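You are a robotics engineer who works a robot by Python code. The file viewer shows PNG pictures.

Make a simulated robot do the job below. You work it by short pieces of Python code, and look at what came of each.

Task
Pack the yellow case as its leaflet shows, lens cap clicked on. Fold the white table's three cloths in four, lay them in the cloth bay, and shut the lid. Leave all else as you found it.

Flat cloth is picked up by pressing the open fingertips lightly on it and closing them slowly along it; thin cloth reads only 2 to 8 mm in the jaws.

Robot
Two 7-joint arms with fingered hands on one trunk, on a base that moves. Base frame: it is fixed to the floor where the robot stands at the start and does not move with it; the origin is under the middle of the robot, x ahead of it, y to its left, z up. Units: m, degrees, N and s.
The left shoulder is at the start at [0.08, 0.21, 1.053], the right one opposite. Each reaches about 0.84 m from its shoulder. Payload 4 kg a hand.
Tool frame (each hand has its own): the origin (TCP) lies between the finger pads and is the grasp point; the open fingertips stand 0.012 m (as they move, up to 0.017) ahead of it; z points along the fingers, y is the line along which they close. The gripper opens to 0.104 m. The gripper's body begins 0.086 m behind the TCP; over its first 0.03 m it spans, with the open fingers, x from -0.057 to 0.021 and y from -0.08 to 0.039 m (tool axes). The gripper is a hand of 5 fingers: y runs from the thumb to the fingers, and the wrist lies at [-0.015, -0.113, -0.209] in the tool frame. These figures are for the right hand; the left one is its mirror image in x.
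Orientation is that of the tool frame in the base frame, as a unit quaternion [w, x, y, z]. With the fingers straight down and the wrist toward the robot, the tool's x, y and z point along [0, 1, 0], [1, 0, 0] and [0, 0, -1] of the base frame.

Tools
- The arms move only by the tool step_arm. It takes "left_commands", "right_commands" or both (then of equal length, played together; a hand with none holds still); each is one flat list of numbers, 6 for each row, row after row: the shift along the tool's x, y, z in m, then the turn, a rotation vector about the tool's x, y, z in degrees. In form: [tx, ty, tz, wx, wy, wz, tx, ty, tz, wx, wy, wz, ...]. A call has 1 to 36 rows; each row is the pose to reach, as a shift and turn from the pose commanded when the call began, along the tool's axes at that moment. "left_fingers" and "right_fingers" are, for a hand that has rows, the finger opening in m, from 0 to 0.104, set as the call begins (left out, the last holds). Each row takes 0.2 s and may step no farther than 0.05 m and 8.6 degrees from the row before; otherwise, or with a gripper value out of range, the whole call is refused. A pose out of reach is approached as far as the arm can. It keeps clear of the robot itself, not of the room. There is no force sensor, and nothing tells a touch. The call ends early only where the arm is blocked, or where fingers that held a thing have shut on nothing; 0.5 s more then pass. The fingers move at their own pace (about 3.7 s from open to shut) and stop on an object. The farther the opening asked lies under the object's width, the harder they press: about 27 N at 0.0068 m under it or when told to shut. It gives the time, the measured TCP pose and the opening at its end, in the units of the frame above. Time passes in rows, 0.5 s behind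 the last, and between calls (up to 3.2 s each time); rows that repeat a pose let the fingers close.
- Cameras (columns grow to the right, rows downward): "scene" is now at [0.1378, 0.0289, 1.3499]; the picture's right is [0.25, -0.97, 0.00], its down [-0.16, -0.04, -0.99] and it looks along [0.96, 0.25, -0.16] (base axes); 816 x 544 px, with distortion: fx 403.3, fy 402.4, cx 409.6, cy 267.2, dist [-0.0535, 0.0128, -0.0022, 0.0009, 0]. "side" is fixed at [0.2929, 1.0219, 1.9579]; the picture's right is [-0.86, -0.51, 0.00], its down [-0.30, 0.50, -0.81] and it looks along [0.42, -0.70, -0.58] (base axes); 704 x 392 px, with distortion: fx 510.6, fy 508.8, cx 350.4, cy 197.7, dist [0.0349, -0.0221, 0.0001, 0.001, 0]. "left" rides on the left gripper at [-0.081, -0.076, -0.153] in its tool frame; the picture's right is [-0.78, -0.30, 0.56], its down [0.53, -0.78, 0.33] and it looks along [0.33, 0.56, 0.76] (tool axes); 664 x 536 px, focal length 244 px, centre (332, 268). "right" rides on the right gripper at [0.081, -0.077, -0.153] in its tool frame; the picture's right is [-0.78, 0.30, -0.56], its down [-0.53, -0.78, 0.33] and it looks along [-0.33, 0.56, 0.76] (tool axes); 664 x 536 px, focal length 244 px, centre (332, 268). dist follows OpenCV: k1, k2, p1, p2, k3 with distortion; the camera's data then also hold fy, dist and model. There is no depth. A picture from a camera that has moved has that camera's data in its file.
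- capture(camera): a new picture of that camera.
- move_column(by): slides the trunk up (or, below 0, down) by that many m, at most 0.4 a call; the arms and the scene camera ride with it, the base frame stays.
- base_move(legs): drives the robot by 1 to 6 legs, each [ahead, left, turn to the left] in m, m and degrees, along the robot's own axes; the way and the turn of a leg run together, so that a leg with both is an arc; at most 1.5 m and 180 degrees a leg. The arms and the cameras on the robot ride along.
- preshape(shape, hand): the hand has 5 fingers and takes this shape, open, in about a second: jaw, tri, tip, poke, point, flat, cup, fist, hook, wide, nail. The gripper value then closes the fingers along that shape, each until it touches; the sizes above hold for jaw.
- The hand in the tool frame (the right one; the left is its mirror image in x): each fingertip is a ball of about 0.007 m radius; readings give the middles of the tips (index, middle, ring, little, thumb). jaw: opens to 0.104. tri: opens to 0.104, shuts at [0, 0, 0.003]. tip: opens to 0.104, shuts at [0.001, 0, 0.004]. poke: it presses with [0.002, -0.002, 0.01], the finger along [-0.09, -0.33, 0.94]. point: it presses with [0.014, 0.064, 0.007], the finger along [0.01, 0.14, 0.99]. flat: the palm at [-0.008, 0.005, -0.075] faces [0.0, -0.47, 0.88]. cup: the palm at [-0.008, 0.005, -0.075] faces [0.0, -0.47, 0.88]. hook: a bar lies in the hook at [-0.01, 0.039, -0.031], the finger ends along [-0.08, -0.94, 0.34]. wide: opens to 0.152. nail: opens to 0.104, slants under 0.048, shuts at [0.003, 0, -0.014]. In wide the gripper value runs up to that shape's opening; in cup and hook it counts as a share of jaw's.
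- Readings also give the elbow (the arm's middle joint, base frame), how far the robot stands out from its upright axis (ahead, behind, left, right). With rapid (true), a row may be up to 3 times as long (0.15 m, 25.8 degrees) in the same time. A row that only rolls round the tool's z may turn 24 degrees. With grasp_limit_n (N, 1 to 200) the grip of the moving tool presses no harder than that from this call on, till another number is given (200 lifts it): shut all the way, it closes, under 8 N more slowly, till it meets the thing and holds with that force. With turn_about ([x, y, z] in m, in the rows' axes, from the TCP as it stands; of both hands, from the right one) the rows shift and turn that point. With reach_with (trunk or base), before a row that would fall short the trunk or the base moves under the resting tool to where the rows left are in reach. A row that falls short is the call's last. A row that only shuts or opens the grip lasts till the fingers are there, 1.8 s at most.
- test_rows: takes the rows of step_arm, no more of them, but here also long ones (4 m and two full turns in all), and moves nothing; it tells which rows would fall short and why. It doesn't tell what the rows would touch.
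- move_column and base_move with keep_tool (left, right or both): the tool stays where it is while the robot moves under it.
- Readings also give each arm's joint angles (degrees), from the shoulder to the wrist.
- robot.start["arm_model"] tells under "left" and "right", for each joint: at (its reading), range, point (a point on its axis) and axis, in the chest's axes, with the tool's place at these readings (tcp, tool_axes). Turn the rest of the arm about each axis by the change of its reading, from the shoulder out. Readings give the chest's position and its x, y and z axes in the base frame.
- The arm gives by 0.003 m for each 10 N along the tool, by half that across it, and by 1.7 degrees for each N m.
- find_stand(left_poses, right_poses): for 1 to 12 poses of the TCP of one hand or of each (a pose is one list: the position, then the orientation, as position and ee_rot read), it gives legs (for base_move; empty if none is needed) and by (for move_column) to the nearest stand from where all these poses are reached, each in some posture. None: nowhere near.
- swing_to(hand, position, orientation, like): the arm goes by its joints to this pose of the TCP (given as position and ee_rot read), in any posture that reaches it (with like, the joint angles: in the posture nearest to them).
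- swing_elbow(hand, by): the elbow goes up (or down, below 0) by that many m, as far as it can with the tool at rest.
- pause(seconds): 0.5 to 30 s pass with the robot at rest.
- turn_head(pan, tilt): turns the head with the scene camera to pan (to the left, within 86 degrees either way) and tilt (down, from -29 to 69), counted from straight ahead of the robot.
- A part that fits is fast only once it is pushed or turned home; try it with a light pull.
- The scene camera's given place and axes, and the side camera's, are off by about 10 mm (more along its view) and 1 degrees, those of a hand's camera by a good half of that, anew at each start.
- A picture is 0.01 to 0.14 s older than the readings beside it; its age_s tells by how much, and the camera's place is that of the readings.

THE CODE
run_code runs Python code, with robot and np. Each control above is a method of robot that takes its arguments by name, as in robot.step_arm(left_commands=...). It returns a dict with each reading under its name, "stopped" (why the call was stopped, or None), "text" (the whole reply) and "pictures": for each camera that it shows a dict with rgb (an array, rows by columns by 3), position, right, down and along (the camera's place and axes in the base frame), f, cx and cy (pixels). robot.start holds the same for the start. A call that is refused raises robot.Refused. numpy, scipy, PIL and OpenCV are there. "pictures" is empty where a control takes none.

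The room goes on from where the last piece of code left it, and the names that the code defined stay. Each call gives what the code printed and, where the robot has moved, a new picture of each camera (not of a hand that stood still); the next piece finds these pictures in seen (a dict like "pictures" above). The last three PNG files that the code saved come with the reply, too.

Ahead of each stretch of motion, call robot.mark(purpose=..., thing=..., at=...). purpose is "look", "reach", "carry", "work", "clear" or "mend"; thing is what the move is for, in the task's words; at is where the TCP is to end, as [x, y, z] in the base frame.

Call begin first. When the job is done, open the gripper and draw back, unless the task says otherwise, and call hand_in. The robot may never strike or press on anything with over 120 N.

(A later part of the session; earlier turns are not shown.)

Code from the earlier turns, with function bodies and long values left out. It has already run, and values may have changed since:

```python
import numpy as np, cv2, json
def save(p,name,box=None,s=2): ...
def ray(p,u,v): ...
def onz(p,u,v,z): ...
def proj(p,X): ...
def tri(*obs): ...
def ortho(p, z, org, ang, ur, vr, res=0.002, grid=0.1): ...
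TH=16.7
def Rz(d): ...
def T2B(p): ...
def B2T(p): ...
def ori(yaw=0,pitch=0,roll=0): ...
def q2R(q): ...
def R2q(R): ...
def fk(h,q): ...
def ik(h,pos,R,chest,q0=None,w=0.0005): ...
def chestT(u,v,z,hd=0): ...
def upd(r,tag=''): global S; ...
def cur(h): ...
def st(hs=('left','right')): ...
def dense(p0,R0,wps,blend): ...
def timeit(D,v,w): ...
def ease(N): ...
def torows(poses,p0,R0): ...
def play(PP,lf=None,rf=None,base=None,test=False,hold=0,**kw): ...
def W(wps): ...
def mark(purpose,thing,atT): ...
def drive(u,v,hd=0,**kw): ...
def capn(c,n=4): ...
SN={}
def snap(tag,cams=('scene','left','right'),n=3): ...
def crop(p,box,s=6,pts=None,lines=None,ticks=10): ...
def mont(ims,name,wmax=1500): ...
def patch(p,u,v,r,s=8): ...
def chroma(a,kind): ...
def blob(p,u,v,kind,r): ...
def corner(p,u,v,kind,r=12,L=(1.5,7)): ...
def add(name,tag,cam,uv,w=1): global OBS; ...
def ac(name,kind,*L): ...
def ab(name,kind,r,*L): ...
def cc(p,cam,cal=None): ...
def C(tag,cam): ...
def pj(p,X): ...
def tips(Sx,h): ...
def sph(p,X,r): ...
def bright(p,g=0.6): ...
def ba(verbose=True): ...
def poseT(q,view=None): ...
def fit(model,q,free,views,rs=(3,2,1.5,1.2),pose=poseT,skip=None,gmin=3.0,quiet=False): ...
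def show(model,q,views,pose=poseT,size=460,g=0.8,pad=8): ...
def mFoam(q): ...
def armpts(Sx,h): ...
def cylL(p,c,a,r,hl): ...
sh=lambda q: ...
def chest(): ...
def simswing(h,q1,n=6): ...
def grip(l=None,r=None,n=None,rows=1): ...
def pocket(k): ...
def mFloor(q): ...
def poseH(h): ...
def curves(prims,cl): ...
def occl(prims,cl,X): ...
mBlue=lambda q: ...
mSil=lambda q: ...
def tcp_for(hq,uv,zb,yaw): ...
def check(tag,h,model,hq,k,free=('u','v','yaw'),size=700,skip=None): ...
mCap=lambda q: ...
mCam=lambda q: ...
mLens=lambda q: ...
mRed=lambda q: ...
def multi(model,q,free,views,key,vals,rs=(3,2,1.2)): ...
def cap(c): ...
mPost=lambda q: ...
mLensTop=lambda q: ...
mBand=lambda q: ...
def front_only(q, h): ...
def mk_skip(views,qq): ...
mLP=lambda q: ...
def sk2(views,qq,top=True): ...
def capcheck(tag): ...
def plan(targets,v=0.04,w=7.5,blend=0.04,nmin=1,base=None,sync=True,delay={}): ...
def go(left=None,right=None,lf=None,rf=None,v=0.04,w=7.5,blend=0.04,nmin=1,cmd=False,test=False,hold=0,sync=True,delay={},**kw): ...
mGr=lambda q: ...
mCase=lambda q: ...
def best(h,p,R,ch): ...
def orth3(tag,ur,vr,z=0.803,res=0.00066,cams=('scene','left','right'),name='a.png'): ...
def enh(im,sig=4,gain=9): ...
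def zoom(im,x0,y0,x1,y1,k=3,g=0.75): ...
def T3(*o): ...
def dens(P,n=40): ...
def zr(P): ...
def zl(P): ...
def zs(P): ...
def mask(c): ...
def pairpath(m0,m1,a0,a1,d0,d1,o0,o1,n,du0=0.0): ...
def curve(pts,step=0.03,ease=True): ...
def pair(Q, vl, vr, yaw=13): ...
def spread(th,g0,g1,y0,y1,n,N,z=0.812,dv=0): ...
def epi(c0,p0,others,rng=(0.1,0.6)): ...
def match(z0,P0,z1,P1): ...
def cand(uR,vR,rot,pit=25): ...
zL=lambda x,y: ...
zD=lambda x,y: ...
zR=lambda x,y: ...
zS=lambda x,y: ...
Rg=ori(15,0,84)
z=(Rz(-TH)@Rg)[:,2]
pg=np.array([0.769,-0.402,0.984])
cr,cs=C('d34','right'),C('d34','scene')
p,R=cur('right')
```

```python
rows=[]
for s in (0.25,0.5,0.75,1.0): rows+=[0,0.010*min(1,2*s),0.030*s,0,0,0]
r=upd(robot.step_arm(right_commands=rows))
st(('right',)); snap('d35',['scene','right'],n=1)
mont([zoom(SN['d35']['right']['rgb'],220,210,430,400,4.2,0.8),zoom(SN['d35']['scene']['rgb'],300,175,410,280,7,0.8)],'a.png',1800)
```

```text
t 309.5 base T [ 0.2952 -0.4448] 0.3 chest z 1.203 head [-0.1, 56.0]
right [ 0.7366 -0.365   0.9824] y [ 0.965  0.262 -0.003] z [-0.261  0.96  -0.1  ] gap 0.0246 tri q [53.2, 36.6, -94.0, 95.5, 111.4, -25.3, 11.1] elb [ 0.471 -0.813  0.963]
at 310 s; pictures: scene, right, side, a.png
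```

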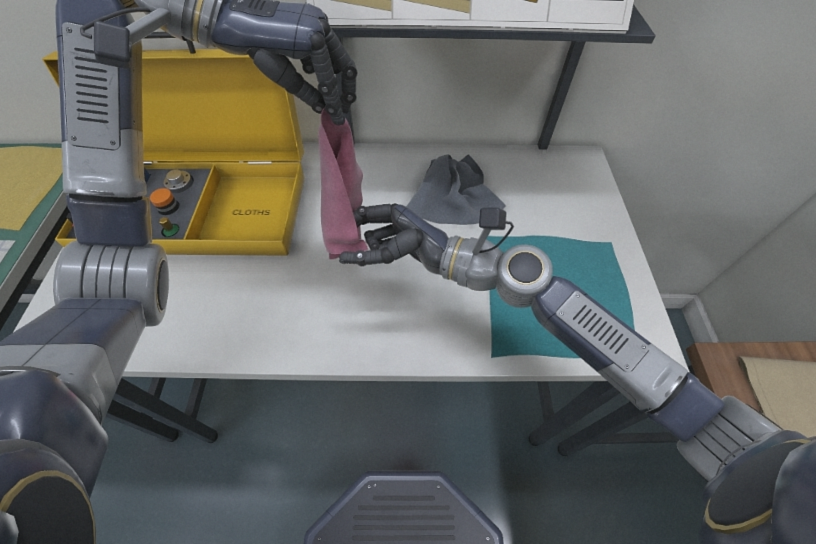

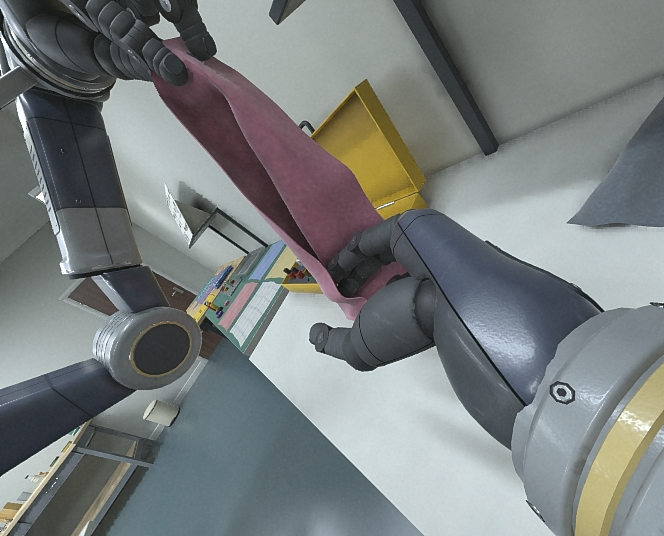

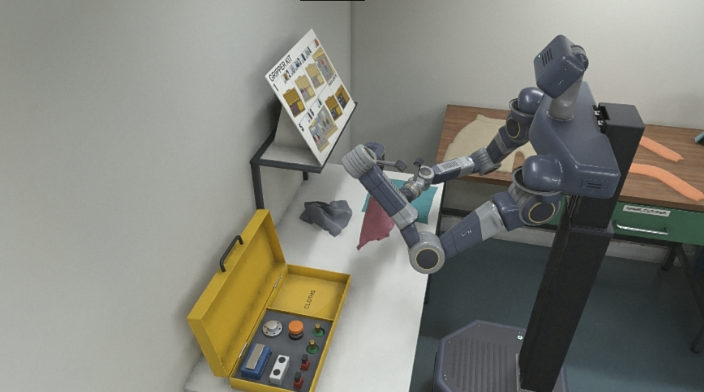

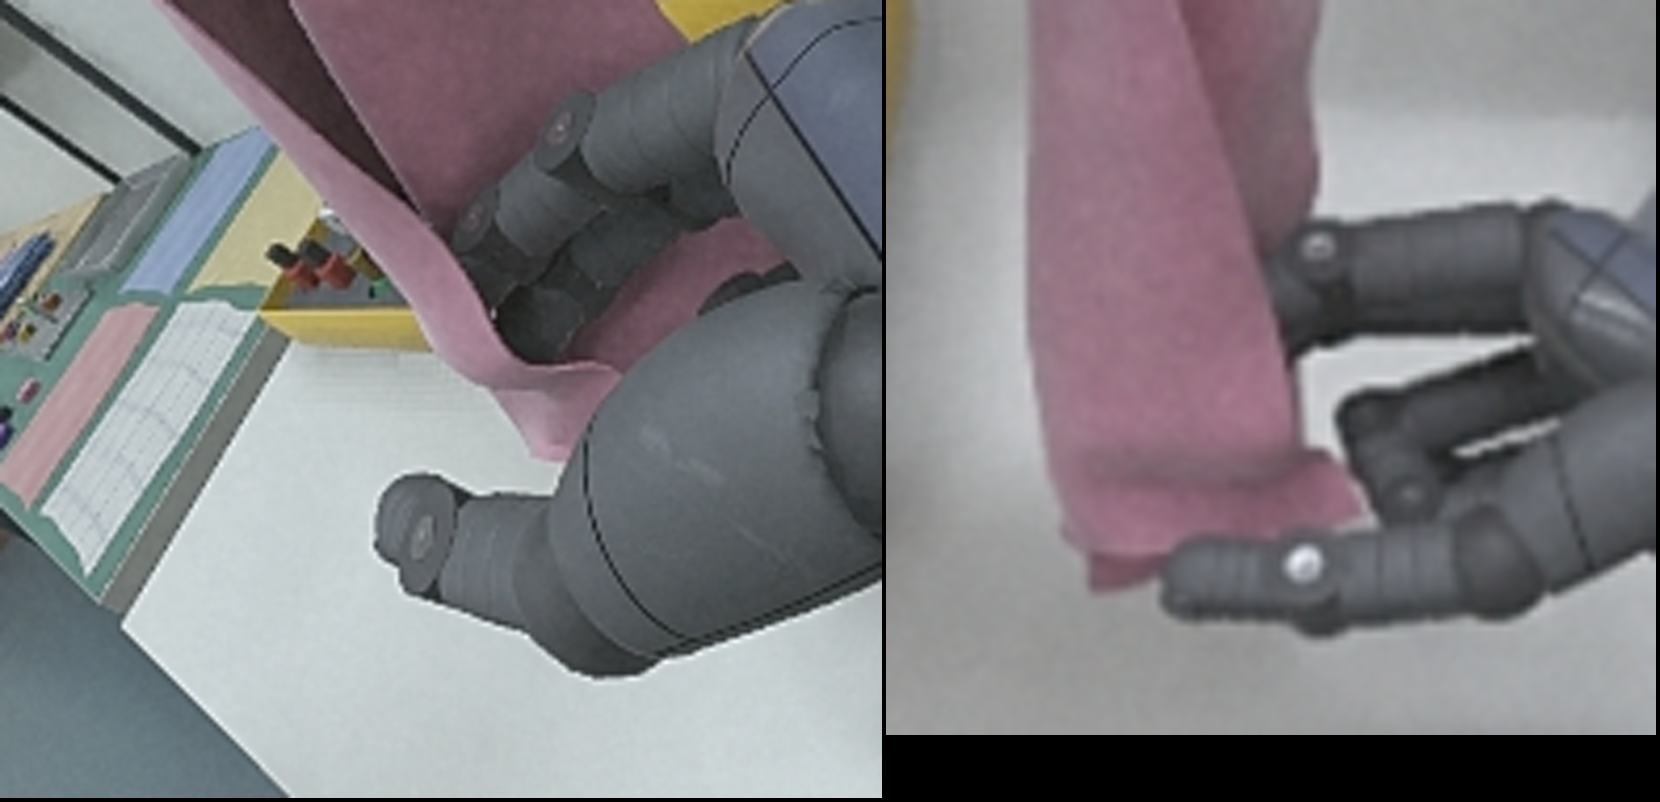

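```python
grip(r=0,n=15,rows=2)
pl,pr=B2T(cur('left')[0]),B2T(cur('right')[0]); e=pl-pr
PP=pairpath((pl+pr)/2,(0.80,-0.41,1.06),np.degrees(np.arctan2(e[2],e[1])),0,np.hypot(e[1],e[2]),0.192,[(-90,25,0),(15,0,84)],[(-11,15,0),(11,15,0)],15,du0=e[0])
r=play(PP,test=True)
if 'every row' in r['text']:
    mark('work','pink cloth',(0.80,-0.506,1.06))
    play(PP); st()
```

```text
right gap 0.0 [[0.0098, 0.0028, 0.0033], [-0.011, 0.0016, 0.0056], [-0.0012, -0.0069, 0.0036]] [ 0.7366 -0.3652  0.9827]
15 rows; every row is in reach
left fingertips at the last pose, as now bent (base frame): [[0.858, -0.079, 1.057], [0.861, -0.057, 1.056], [0.833, -0.049, 1.123], [0.829, -0.037, 1.127], [0.852, -0.068, 1.055]]
right fingertips at the last pose, as now bent (base frame): [[0.911, -0.244, 1.057], [0.92, -0.263, 1.056], [0.903, -0.287, 1.119], [0.907, -0.297, 1.124], [0.908, -0.257, 1.055]]
left off target by [-0.0003 -0.0021  0.001 ]
right off target by [-0.0008  0.0021  0.0012]
t 316.4 base T [ 0.2952 -0.4448] 0.3 chest z 1.203 head [-0.1, 56.0]
left [ 0.7997 -0.3161  1.061 ] y [ 0.947 -0.183  0.264] z [ 0.258 -0.055 -0.965] gap 0.0 tri q [25.9, 44.6, -39.0, 119.8, 21.6, -99.1, 21.3] elb [ 0.549 -0.137  0.979]
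right [ 0.7992 -0.5039  1.0612] y [0.948 0.181 0.263] z [ 0.258  0.048 -0.965] gap 0.0 tri q [36.4, 98.4, -87.7, 116.3, 47.7, -72.9, 78.3] elb [ 0.606 -0.848  1.246]
at 316 s; pictures: scene, right, left, side
```

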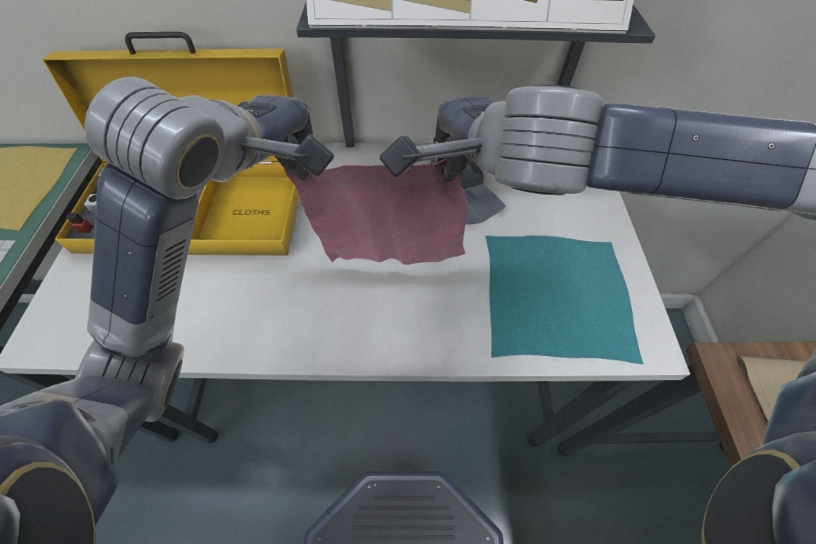

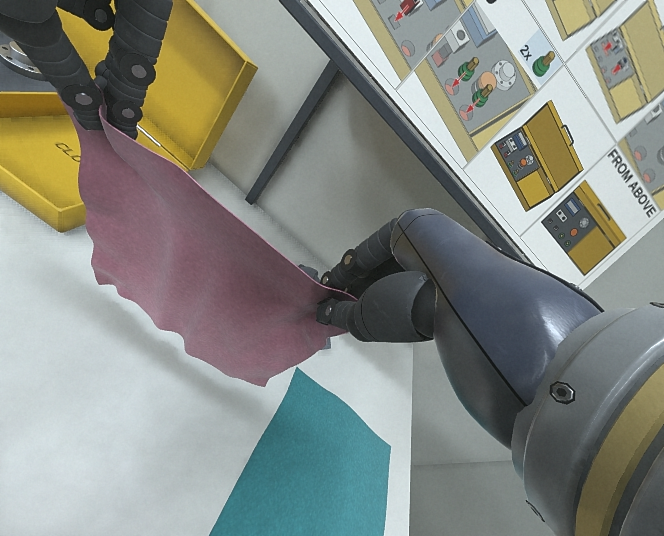

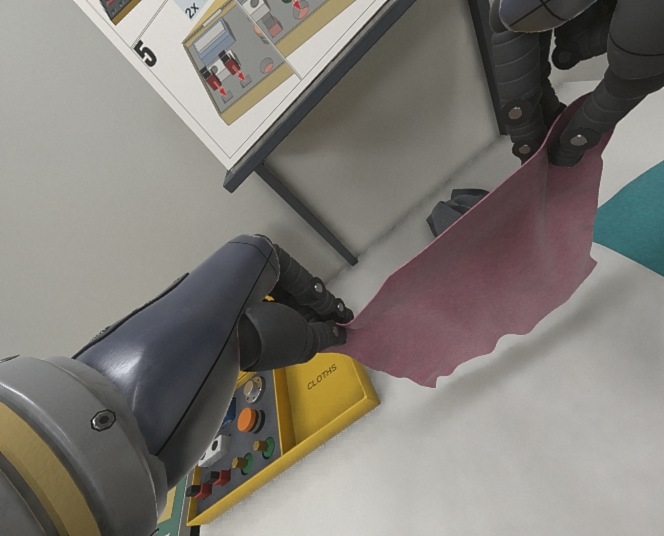

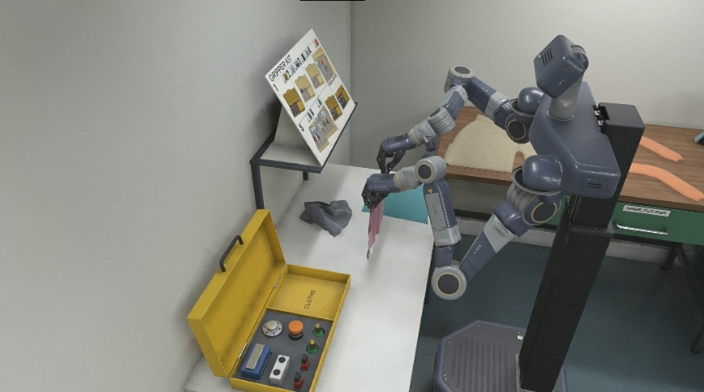

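```python
snap('d36',['scene','left','right'],n=1)
cl,cr,cs=C('d36','left'),C('d36','right'),C('d36','scene')
print('BL',T3((cl,435,388),(cr,97,283),(cs,332,261)))
print('BR',T3((cl,596,262),(cr,264,386),(cs,465,253)))
print('mid',T3((cl,523,334),(cr,185,351),(cs,405,265)))
Q1=curve([(0.80,1.061,15,0,0,0),(0.755,1.052,15,0,0,0.003),(0.725,1.04,14,0,0,0.006)],0.03,ease=False)
Q2=curve([(0.725,1.04,14,0,0,0.006),(0.733,1.027,12,0,0,0.006),(0.79,1.01,8,0,0,0.006),(0.87,0.96,3,0,0,0.006),(0.935,0.90,0,0,0,0.006)],0.021)
PP=pair(np.vstack([Q1,Q2]),-0.314,-0.506,yaw=11)
play(PP,test=True)
mont([zoom(cl['rgb'],320,60,640,400,2.6,0.8),zoom(cr['rgb'],50,70,380,400,2.6,0.8)],'a.png',1800)
```

```text
BL (array([ 0.8057, -0.3179,  0.84  ]), [0.0005, 0.001, 0.0014])
BR (array([ 0.8136, -0.5507,  0.856 ]), [0.001, 0.0006, 0.0006])
mid (array([ 0.8039, -0.4447,  0.8307]), [0.0004, 0.0021, 0.0023])
17 rows; every row is in reach
left fingertips at the last pose, as now bent (base frame): [[0.987, -0.033, 0.895], [0.986, -0.011, 0.895], [0.978, 0.0, 0.965], [0.974, 0.012, 0.97], [0.979, -0.022, 0.895]]
right fingertips at the last pose, as now bent (base frame): [[1.041, -0.2, 0.894], [1.046, -0.221, 0.894], [1.049, -0.235, 0.965], [1.053, -0.247, 0.969], [1.035, -0.213, 0.895]]
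at 318 s; pictures: scene, side, a.png
```

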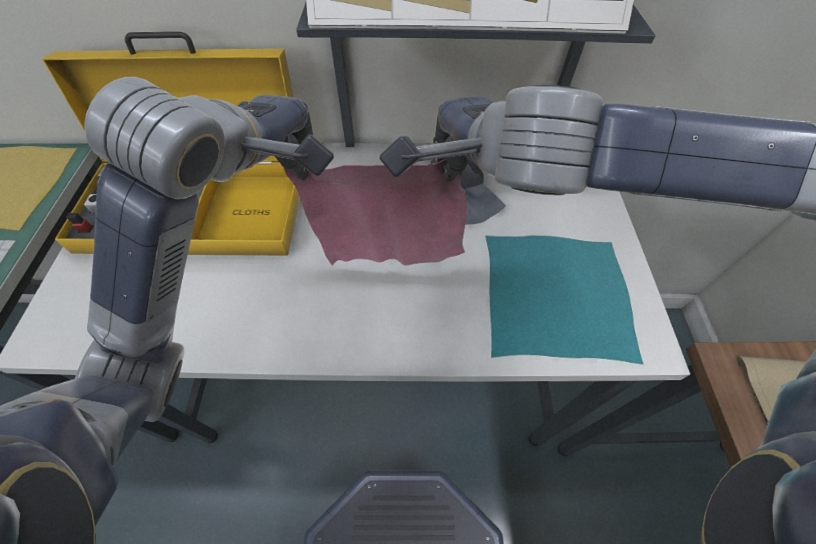

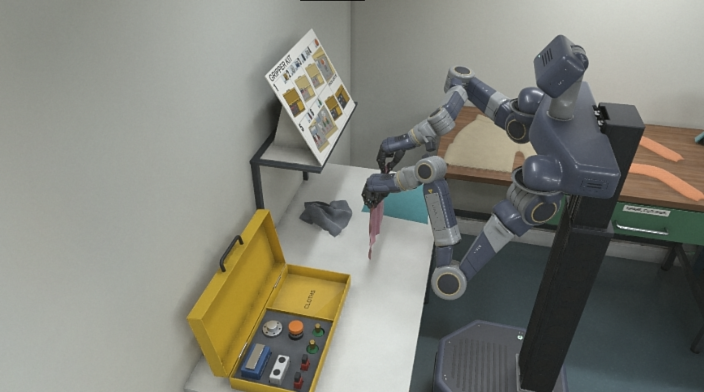

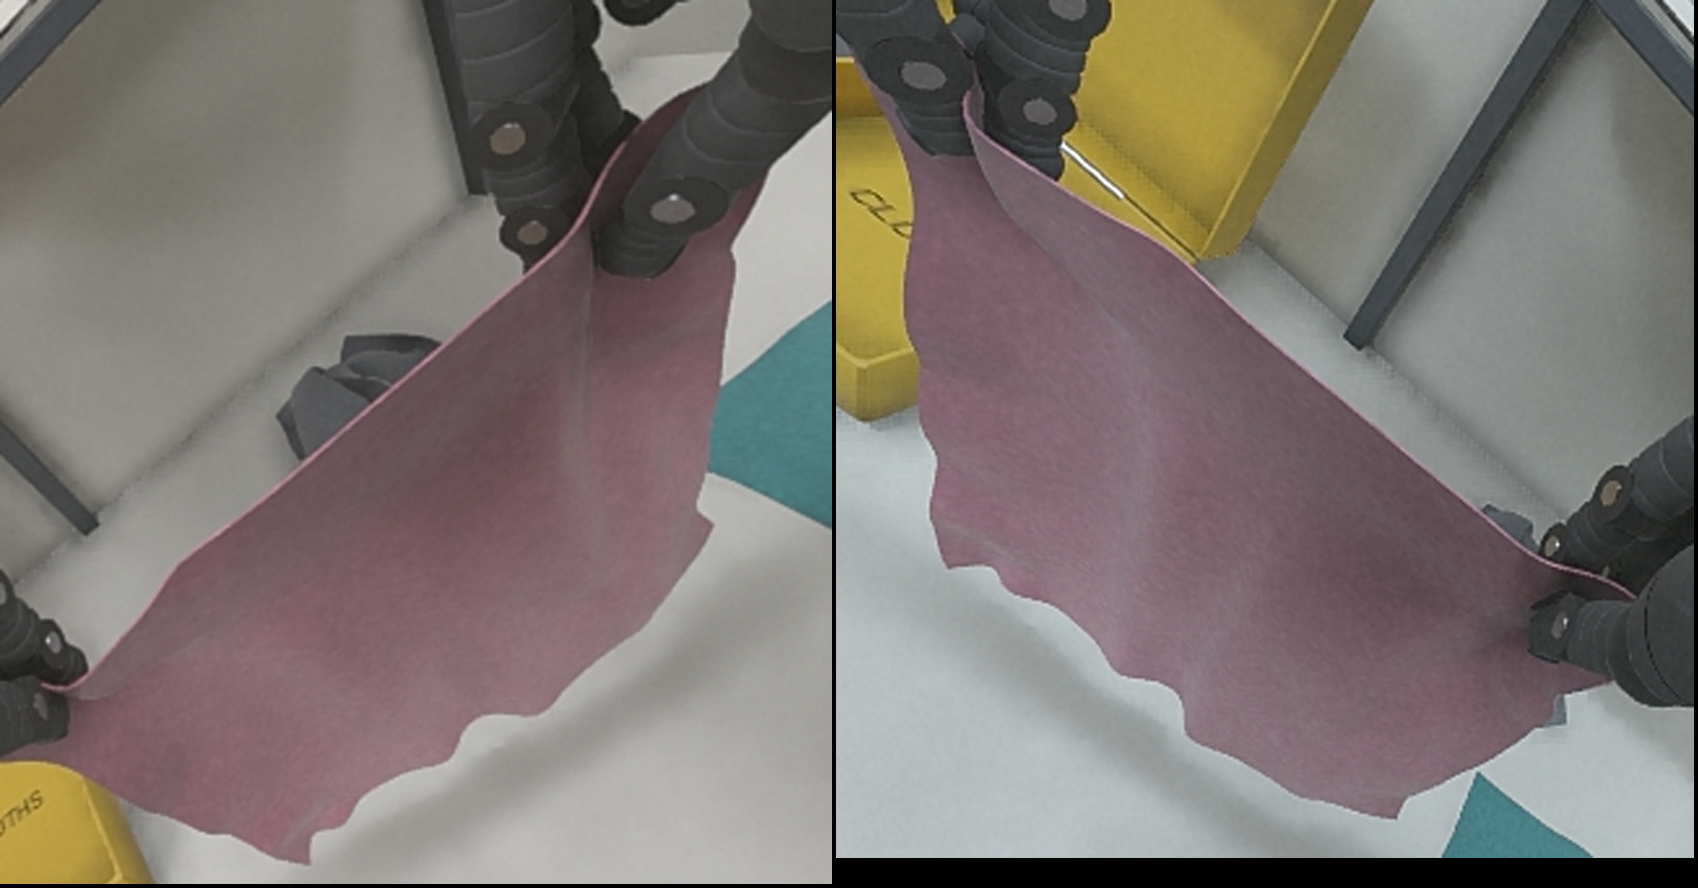

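```python
Q1=curve([(0.80,1.061,15,0,0,0),(0.755,1.05,15,0.006,0,0.003),(0.722,1.036,14,0.012,0,0.006)],0.03,ease=False)
Q2=curve([(0.722,1.036,14,0.012,0,0.006),(0.73,1.022,12,0.012,0,0.006),(0.79,1.004,8,0.012,0.002,0.006),(0.87,0.955,3,0.01,0.006,0.006),(0.935,0.897,0,0.008,0.008,0.006)],0.021)
PP=pair(np.vstack([Q1,Q2]),-0.314,-0.507,yaw=11)
mark('work','pink cloth',(0.935,-0.40,0.897))
play(PP); st(); snap('d37',['scene','left','right'])
orth3('d37',(0.68,0.98),(-0.58,-0.24),z=0.803,res=0.00066,name='a.png')
```

```text
right off target by [0.0004 0.0023 0.0002]
t 321.9 base T [ 0.2952 -0.4448] 0.3 chest z 1.2057 head [-0.1, 56.0]
left [ 0.9393 -0.3083  0.9006] y [ 0.982 -0.188  0.003] z [ 0.003 -0.001 -1.   ] gap 0.0 tri q [18.2, 48.3, -40.5, 72.0, 23.7, -72.9, 11.5] elb [ 0.574 -0.157  0.995]
right [ 0.9314 -0.4987  0.8932] y [0.98  0.199 0.001] z [ 0.001 -0.001 -1.   ] gap 0.0 tri q [20.4, 81.9, -100.2, 70.1, 55.9, -51.4, 53.2] elb [ 0.651 -0.778  1.167]
at 322 s; pictures: scene, right, left, side, a.png
```

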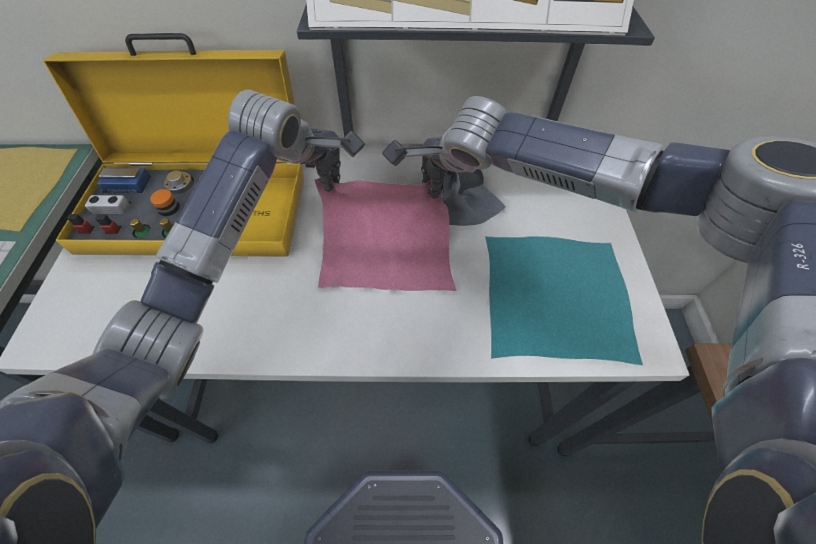

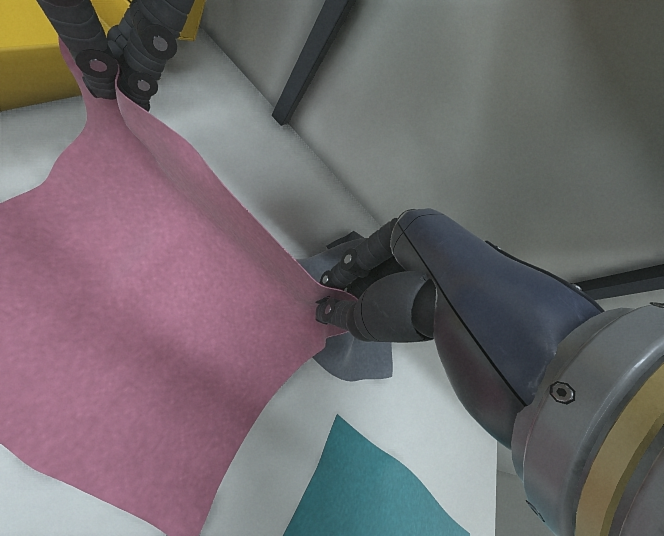

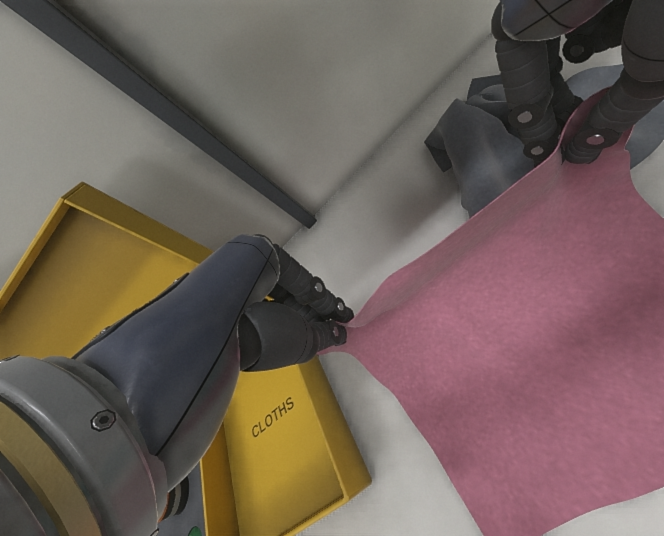

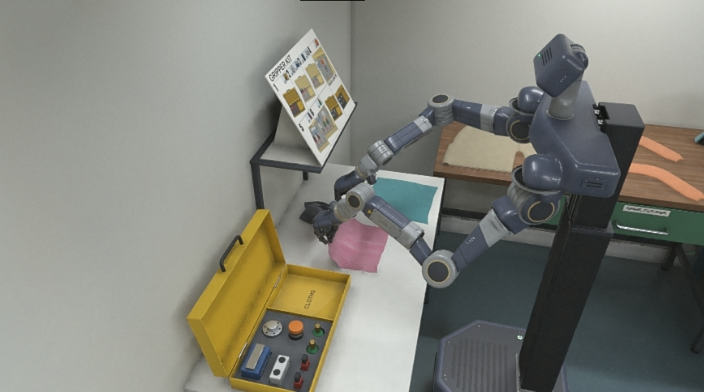

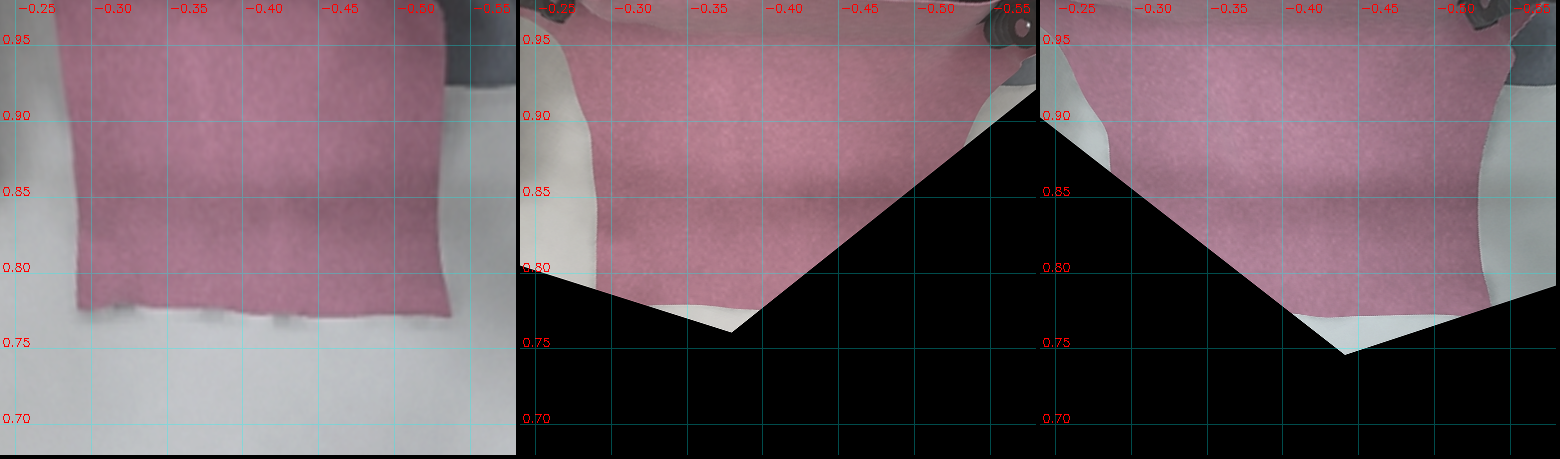

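```python
Q=curve([(0.935,0.897,0,0.008,0.008,0.006),(0.90,0.903,10,0.008,0.004,0.004),(0.85,0.886,24,0.004,0.0,0.001),(0.812,0.854,35,0.002,-0.002,-0.001),(0.794,0.826,40,0,-0.003,-0.002)],0.018)
PP=pair(Q,-0.314,-0.508,yaw=11)
r=play(PP,test=True)
if 'every row' in r['text']:
    mark('work','pink cloth',(0.794,-0.41,0.826))
    play(PP); st(); snap('d38',['scene','left','right'])
    orth3('d38',(0.70,0.96),(-0.58,-0.24),z=0.805,res=0.00066,name='a.png')
```

```text
11 rows; every row is in reach
left fingertips at the last pose, as now bent (base frame): [[0.854, -0.08, 0.825], [0.852, -0.058, 0.825], [0.801, -0.051, 0.874], [0.795, -0.04, 0.877], [0.847, -0.069, 0.82]]
right fingertips at the last pose, as now bent (base frame): [[0.911, -0.25, 0.825], [0.918, -0.271, 0.822], [0.881, -0.306, 0.873], [0.883, -0.318, 0.876], [0.908, -0.262, 0.819]]
t 324.8 base T [ 0.2952 -0.4448] 0.3 chest z 1.2028 head [-0.1, 56.0]
left [ 0.7913 -0.3166  0.8262] y [ 0.754 -0.153  0.639] z [ 0.625 -0.133 -0.769] gap 0.0 tri q [26.0, -17.3, -23.2, 100.9, 53.6, -17.0, -62.5] elb [ 0.276 -0.277  0.922]
right [ 0.7951 -0.5108  0.8265] y [0.751 0.141 0.644] z [ 0.633  0.123 -0.765] gap 0.0 tri q [47.6, 50.5, -130.5, 98.1, -47.2, -63.5, 110.7] elb [ 0.53  -0.843  1.022]
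at 325 s; pictures: scene, right, left, side, a.png
```

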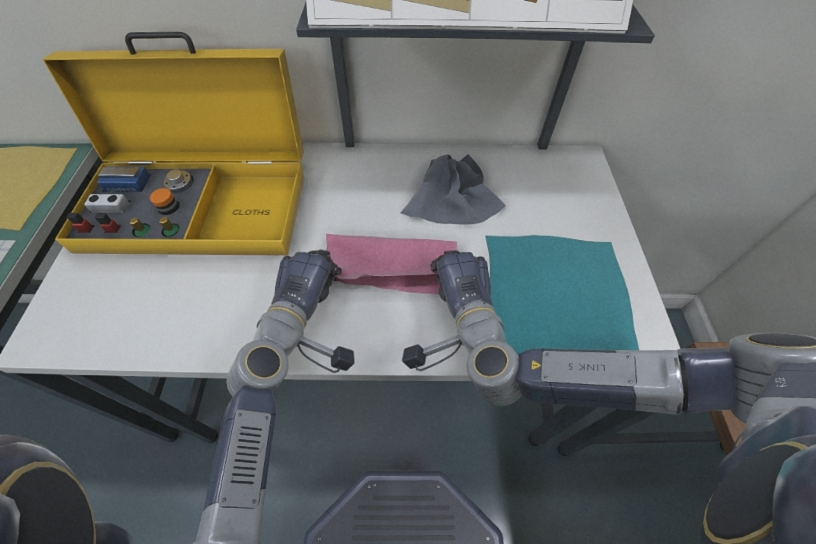

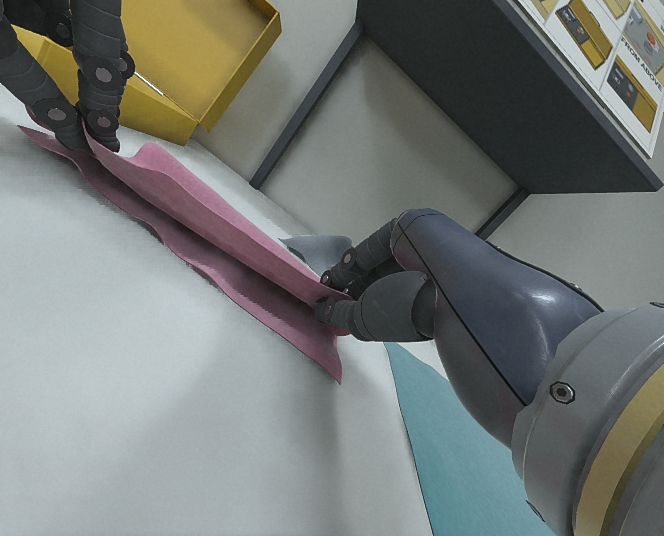

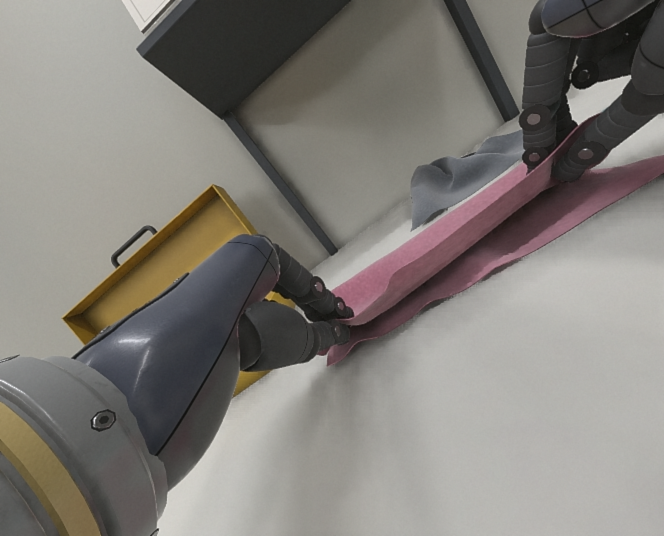

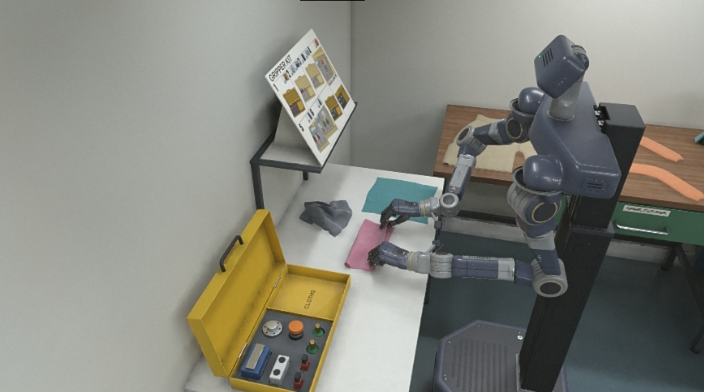

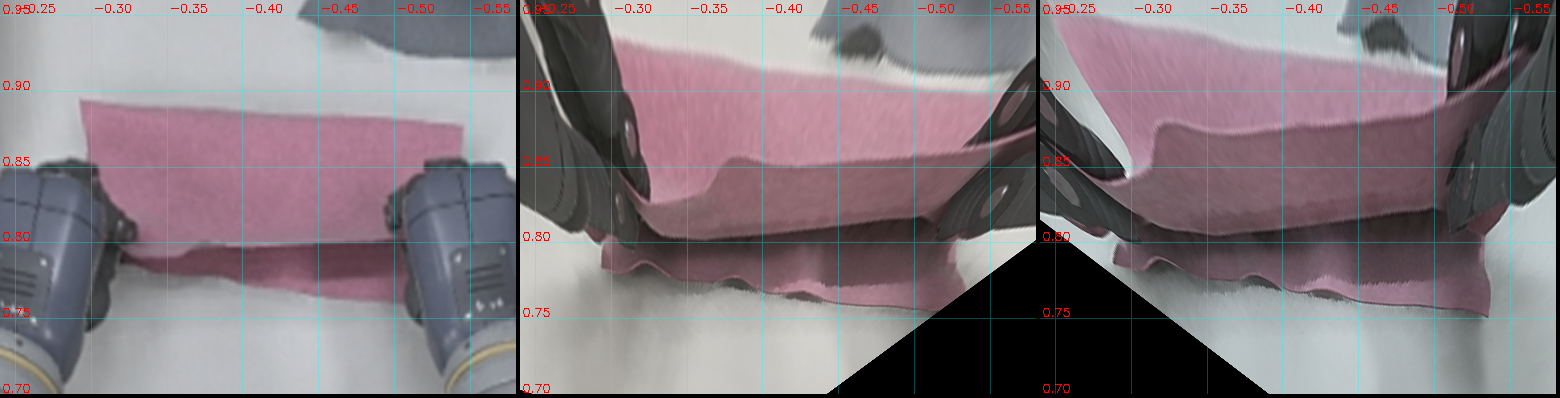

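```python
go(left=[((0.793,-0.315,0.825),ori(-11,42))],right=[((0.777,-0.511,0.824),ori(11,42))],v=0.006)
snap('d39',['scene','left','right'])
cl,cr,cs=C('d39','left'),C('d39','right'),C('d39','scene')
orth3('d39',(0.70,0.96),(-0.58,-0.24),z=0.802,res=0.00066,name='a.png')
mont([zoom(cl['rgb'],290,90,664,390,2.3,0.8),zoom(cr['rgb'],0,90,374,400,2.3,0.8)],'b.png',1800); st()
```

```text
left off target by [-0.0008 -0.0012 -0.0005]
t 326.0 base T [ 0.2952 -0.4448] 0.3 chest z 1.2028 head [-0.1, 56.0]
left [ 0.7922 -0.3162  0.8245] y [ 0.731 -0.147  0.667] z [ 0.654 -0.128 -0.745] gap 0.0 tri q [19.7, -17.0, -18.7, 99.3, 64.8, -13.3, -72.5] elb [ 0.274 -0.267  0.922]
right [ 0.777  -0.5106  0.8239] y [0.732 0.146 0.665] z [ 0.652  0.133 -0.746] gap 0.0 tri q [49.6, 49.4, -134.7, 99.0, -52.1, -65.9, 112.9] elb [ 0.522 -0.846  1.018]
at 326 s; pictures: scene, right, side, a.png, b.png
```

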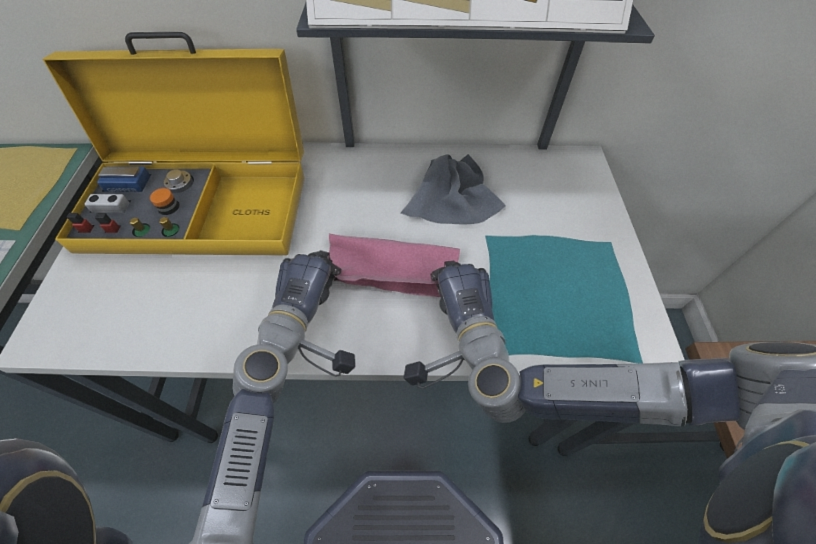

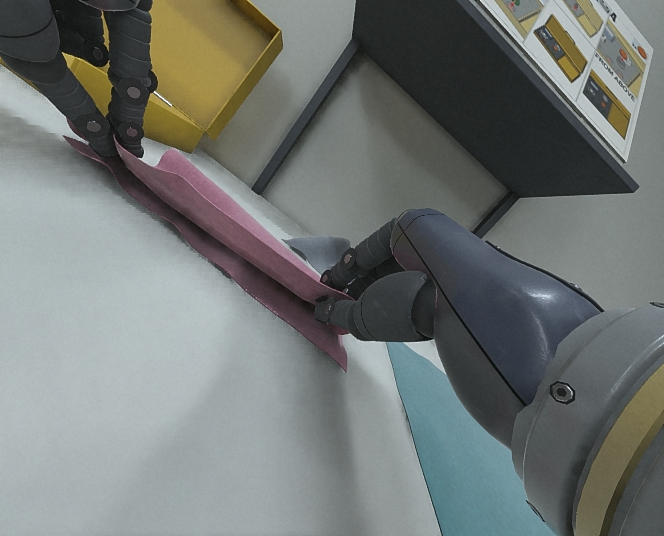

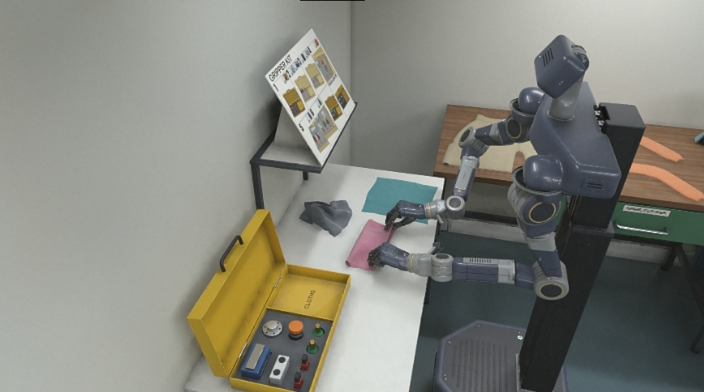

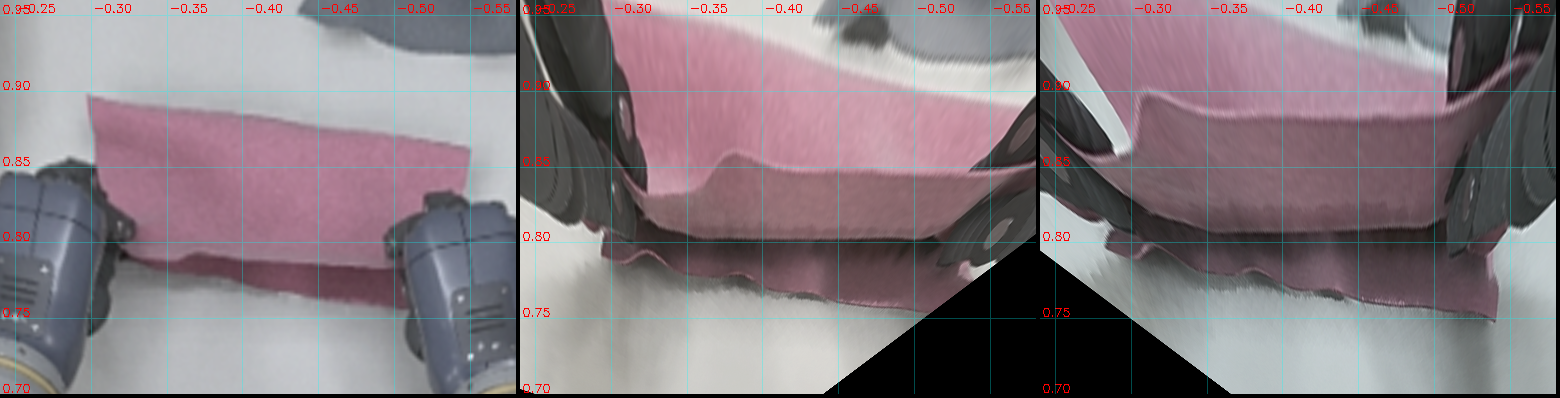

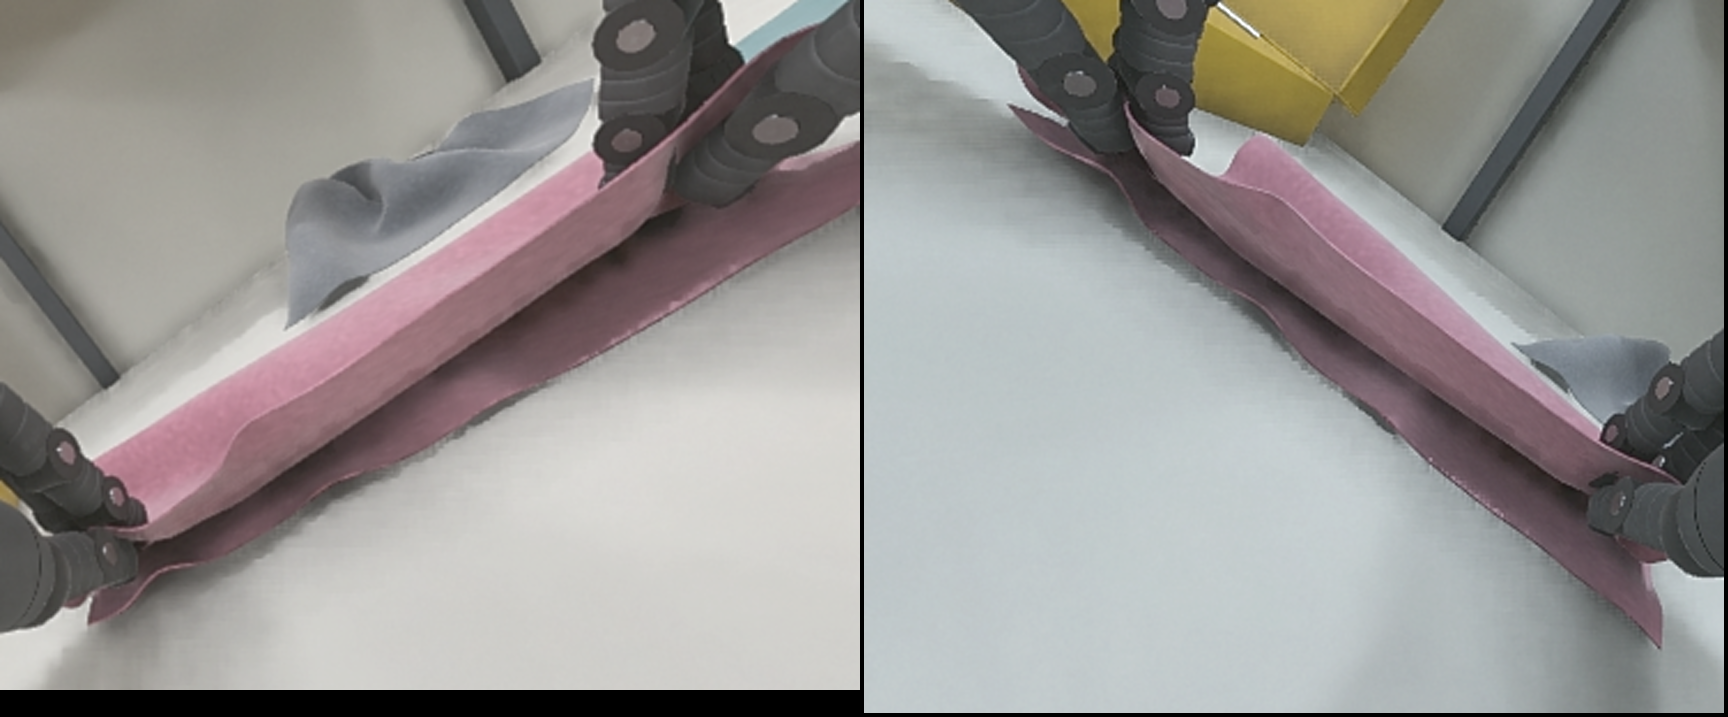

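```python
L=[((0.796,-0.315,0.831),ori(-11,38),0.003),((0.765,-0.31,0.87),ori(-13,25),0.018),((0.79,-0.37,0.90),ori(-55,5)),((0.821,-0.42,0.885),ori(-97,0))]
R=[((0.776,-0.511,0.830),ori(11,38),0.003),((0.745,-0.52,0.87),ori(11,25),0.018),((0.75,-0.68,0.90),ori(10,10)),((0.764,-0.80,0.89),ori(8,0))]
r=go(left=L,right=R,v=0.04,blend=0.015,test=True)
if 'every row' in r['text']:
    mark('clear','pink cloth',(0.821,-0.42,0.885))
    go(left=L,right=R,lf=0.08,rf=0.08,v=0.04,blend=0.015)
    st(); snap('d40',['scene','left','right'])
    orth3('d40',(0.70,0.96),(-0.58,-0.24),z=0.805,res=0.00066,name='a.png')
```

```text
18 rows; every row is in reach
left fingertips at the last pose, as now bent (base frame): [[0.899, -0.166, 0.879], [0.918, -0.161, 0.88], [0.932, -0.152, 0.951], [0.943, -0.148, 0.956], [0.907, -0.154, 0.881]]
right fingertips at the last pose, as now bent (base frame): [[0.962, -0.537, 0.885], [0.965, -0.56, 0.887], [0.967, -0.574, 0.957], [0.971, -0.585, 0.961], [0.956, -0.55, 0.886]]
left off target by [0.0033 0.006  0.0001]
right off target by [-0.0022 -0.0022 -0.0003]
t 331.5 base T [ 0.2952 -0.4449] 0.3 chest z 1.2013 head [-0.1, 56.0]
left [ 0.8243 -0.414   0.8851] y [-0.109 -0.994 -0.008] z [ 0.006  0.007 -1.   ] gap 0.0786 tri q [15.3, 53.7, -47.6, 63.9, 71.4, -88.1, -65.6] elb [ 0.596 -0.16   1.013]
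right [ 0.7618 -0.8022  0.8897] y [0.991 0.133 0.005] z [ 0.005 -0.003 -1.   ] gap 0.0783 tri q [82.7, 91.0, -113.4, 104.4, 66.9, -32.0, 27.5] elb [ 0.4   -0.956  1.215]
at 332 s; pictures: scene, right, left, side, a.png
```

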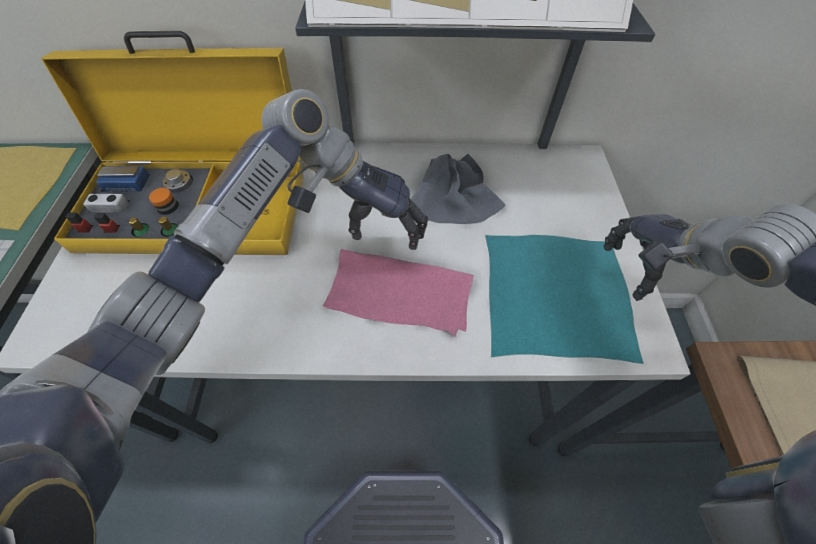

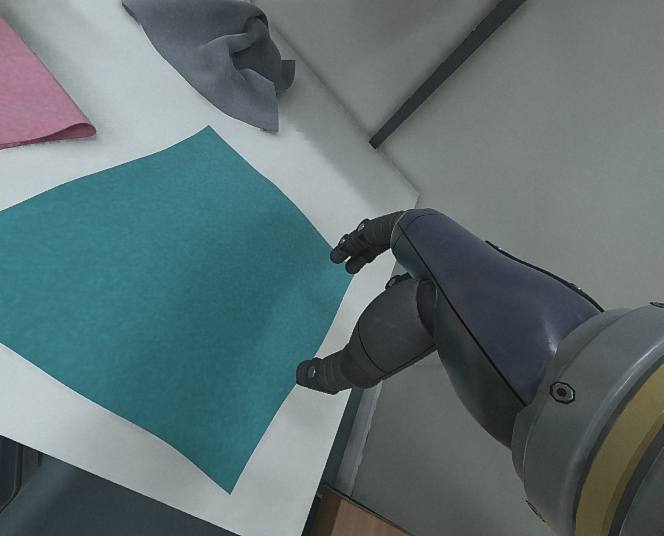

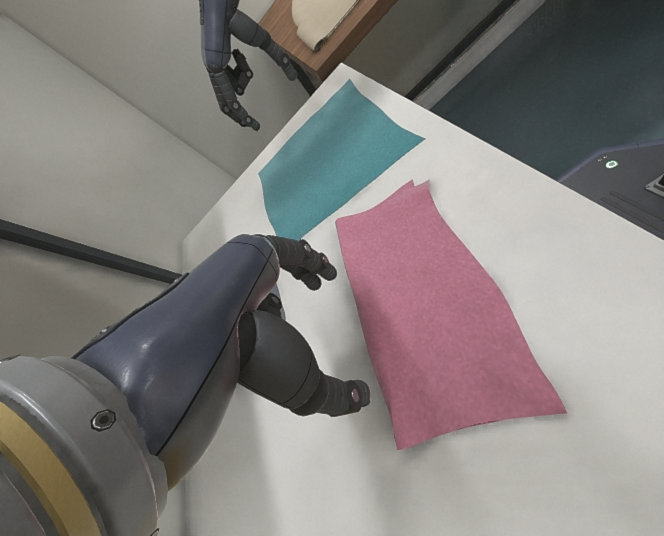

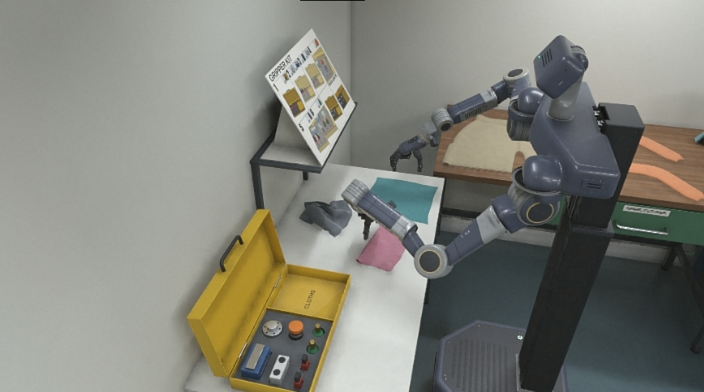

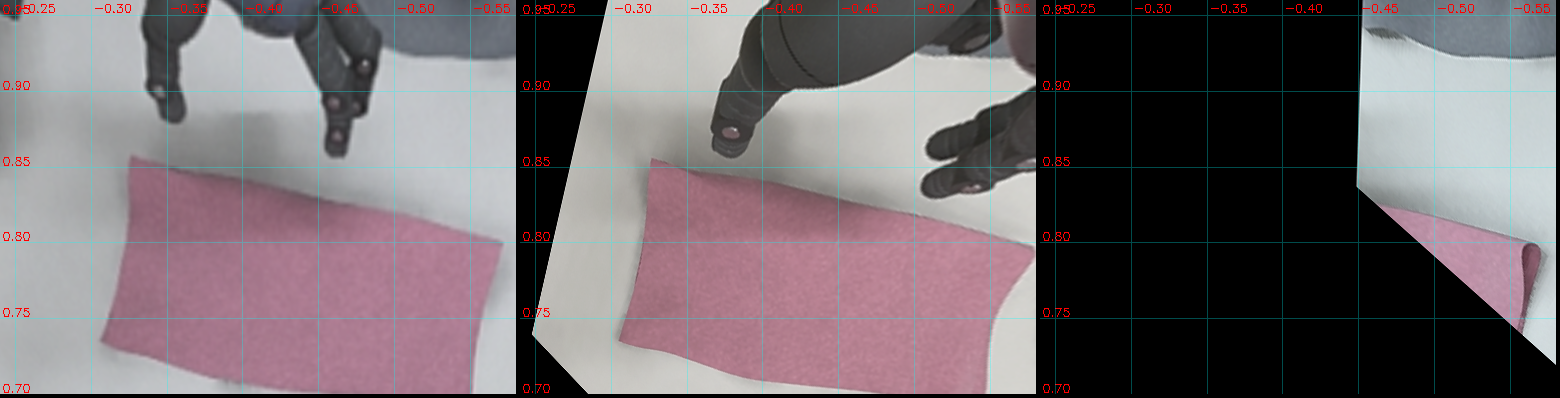

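```python
orth3('d40',(0.65,0.89),(-0.62,-0.27),z=0.803,res=0.00046,cams=('scene','left'),name='a.png')
cl,cs=C('d40','left'),C('d40','scene')
for n,a,b in (('foldL',(398,449),(341,249.5)),('foldR',(336,219),(473,275)),('NL',(566,412.5),(323.5,305.5)),('NRtop',(412.5,180),(466,331)),('NRlow',(429,180),(455,335.5))):
    print(n,T3((cl,*a),(cs,*b)))
```

```text
foldL (array([ 0.8551, -0.3266,  0.8044]), [0.0001, 0.0001])
foldR (array([ 0.792 , -0.5688,  0.8161]), [0.0002, 0.0002])
NL (array([ 0.7357, -0.306 ,  0.8026]), [0.0014, 0.0014])
NRtop (array([ 0.691 , -0.5506,  0.7975]), [0.0008, 0.0008])
NRlow (array([ 0.6807, -0.5308,  0.8018]), [0.0011, 0.0011])
at 332 s; pictures: a.png
```

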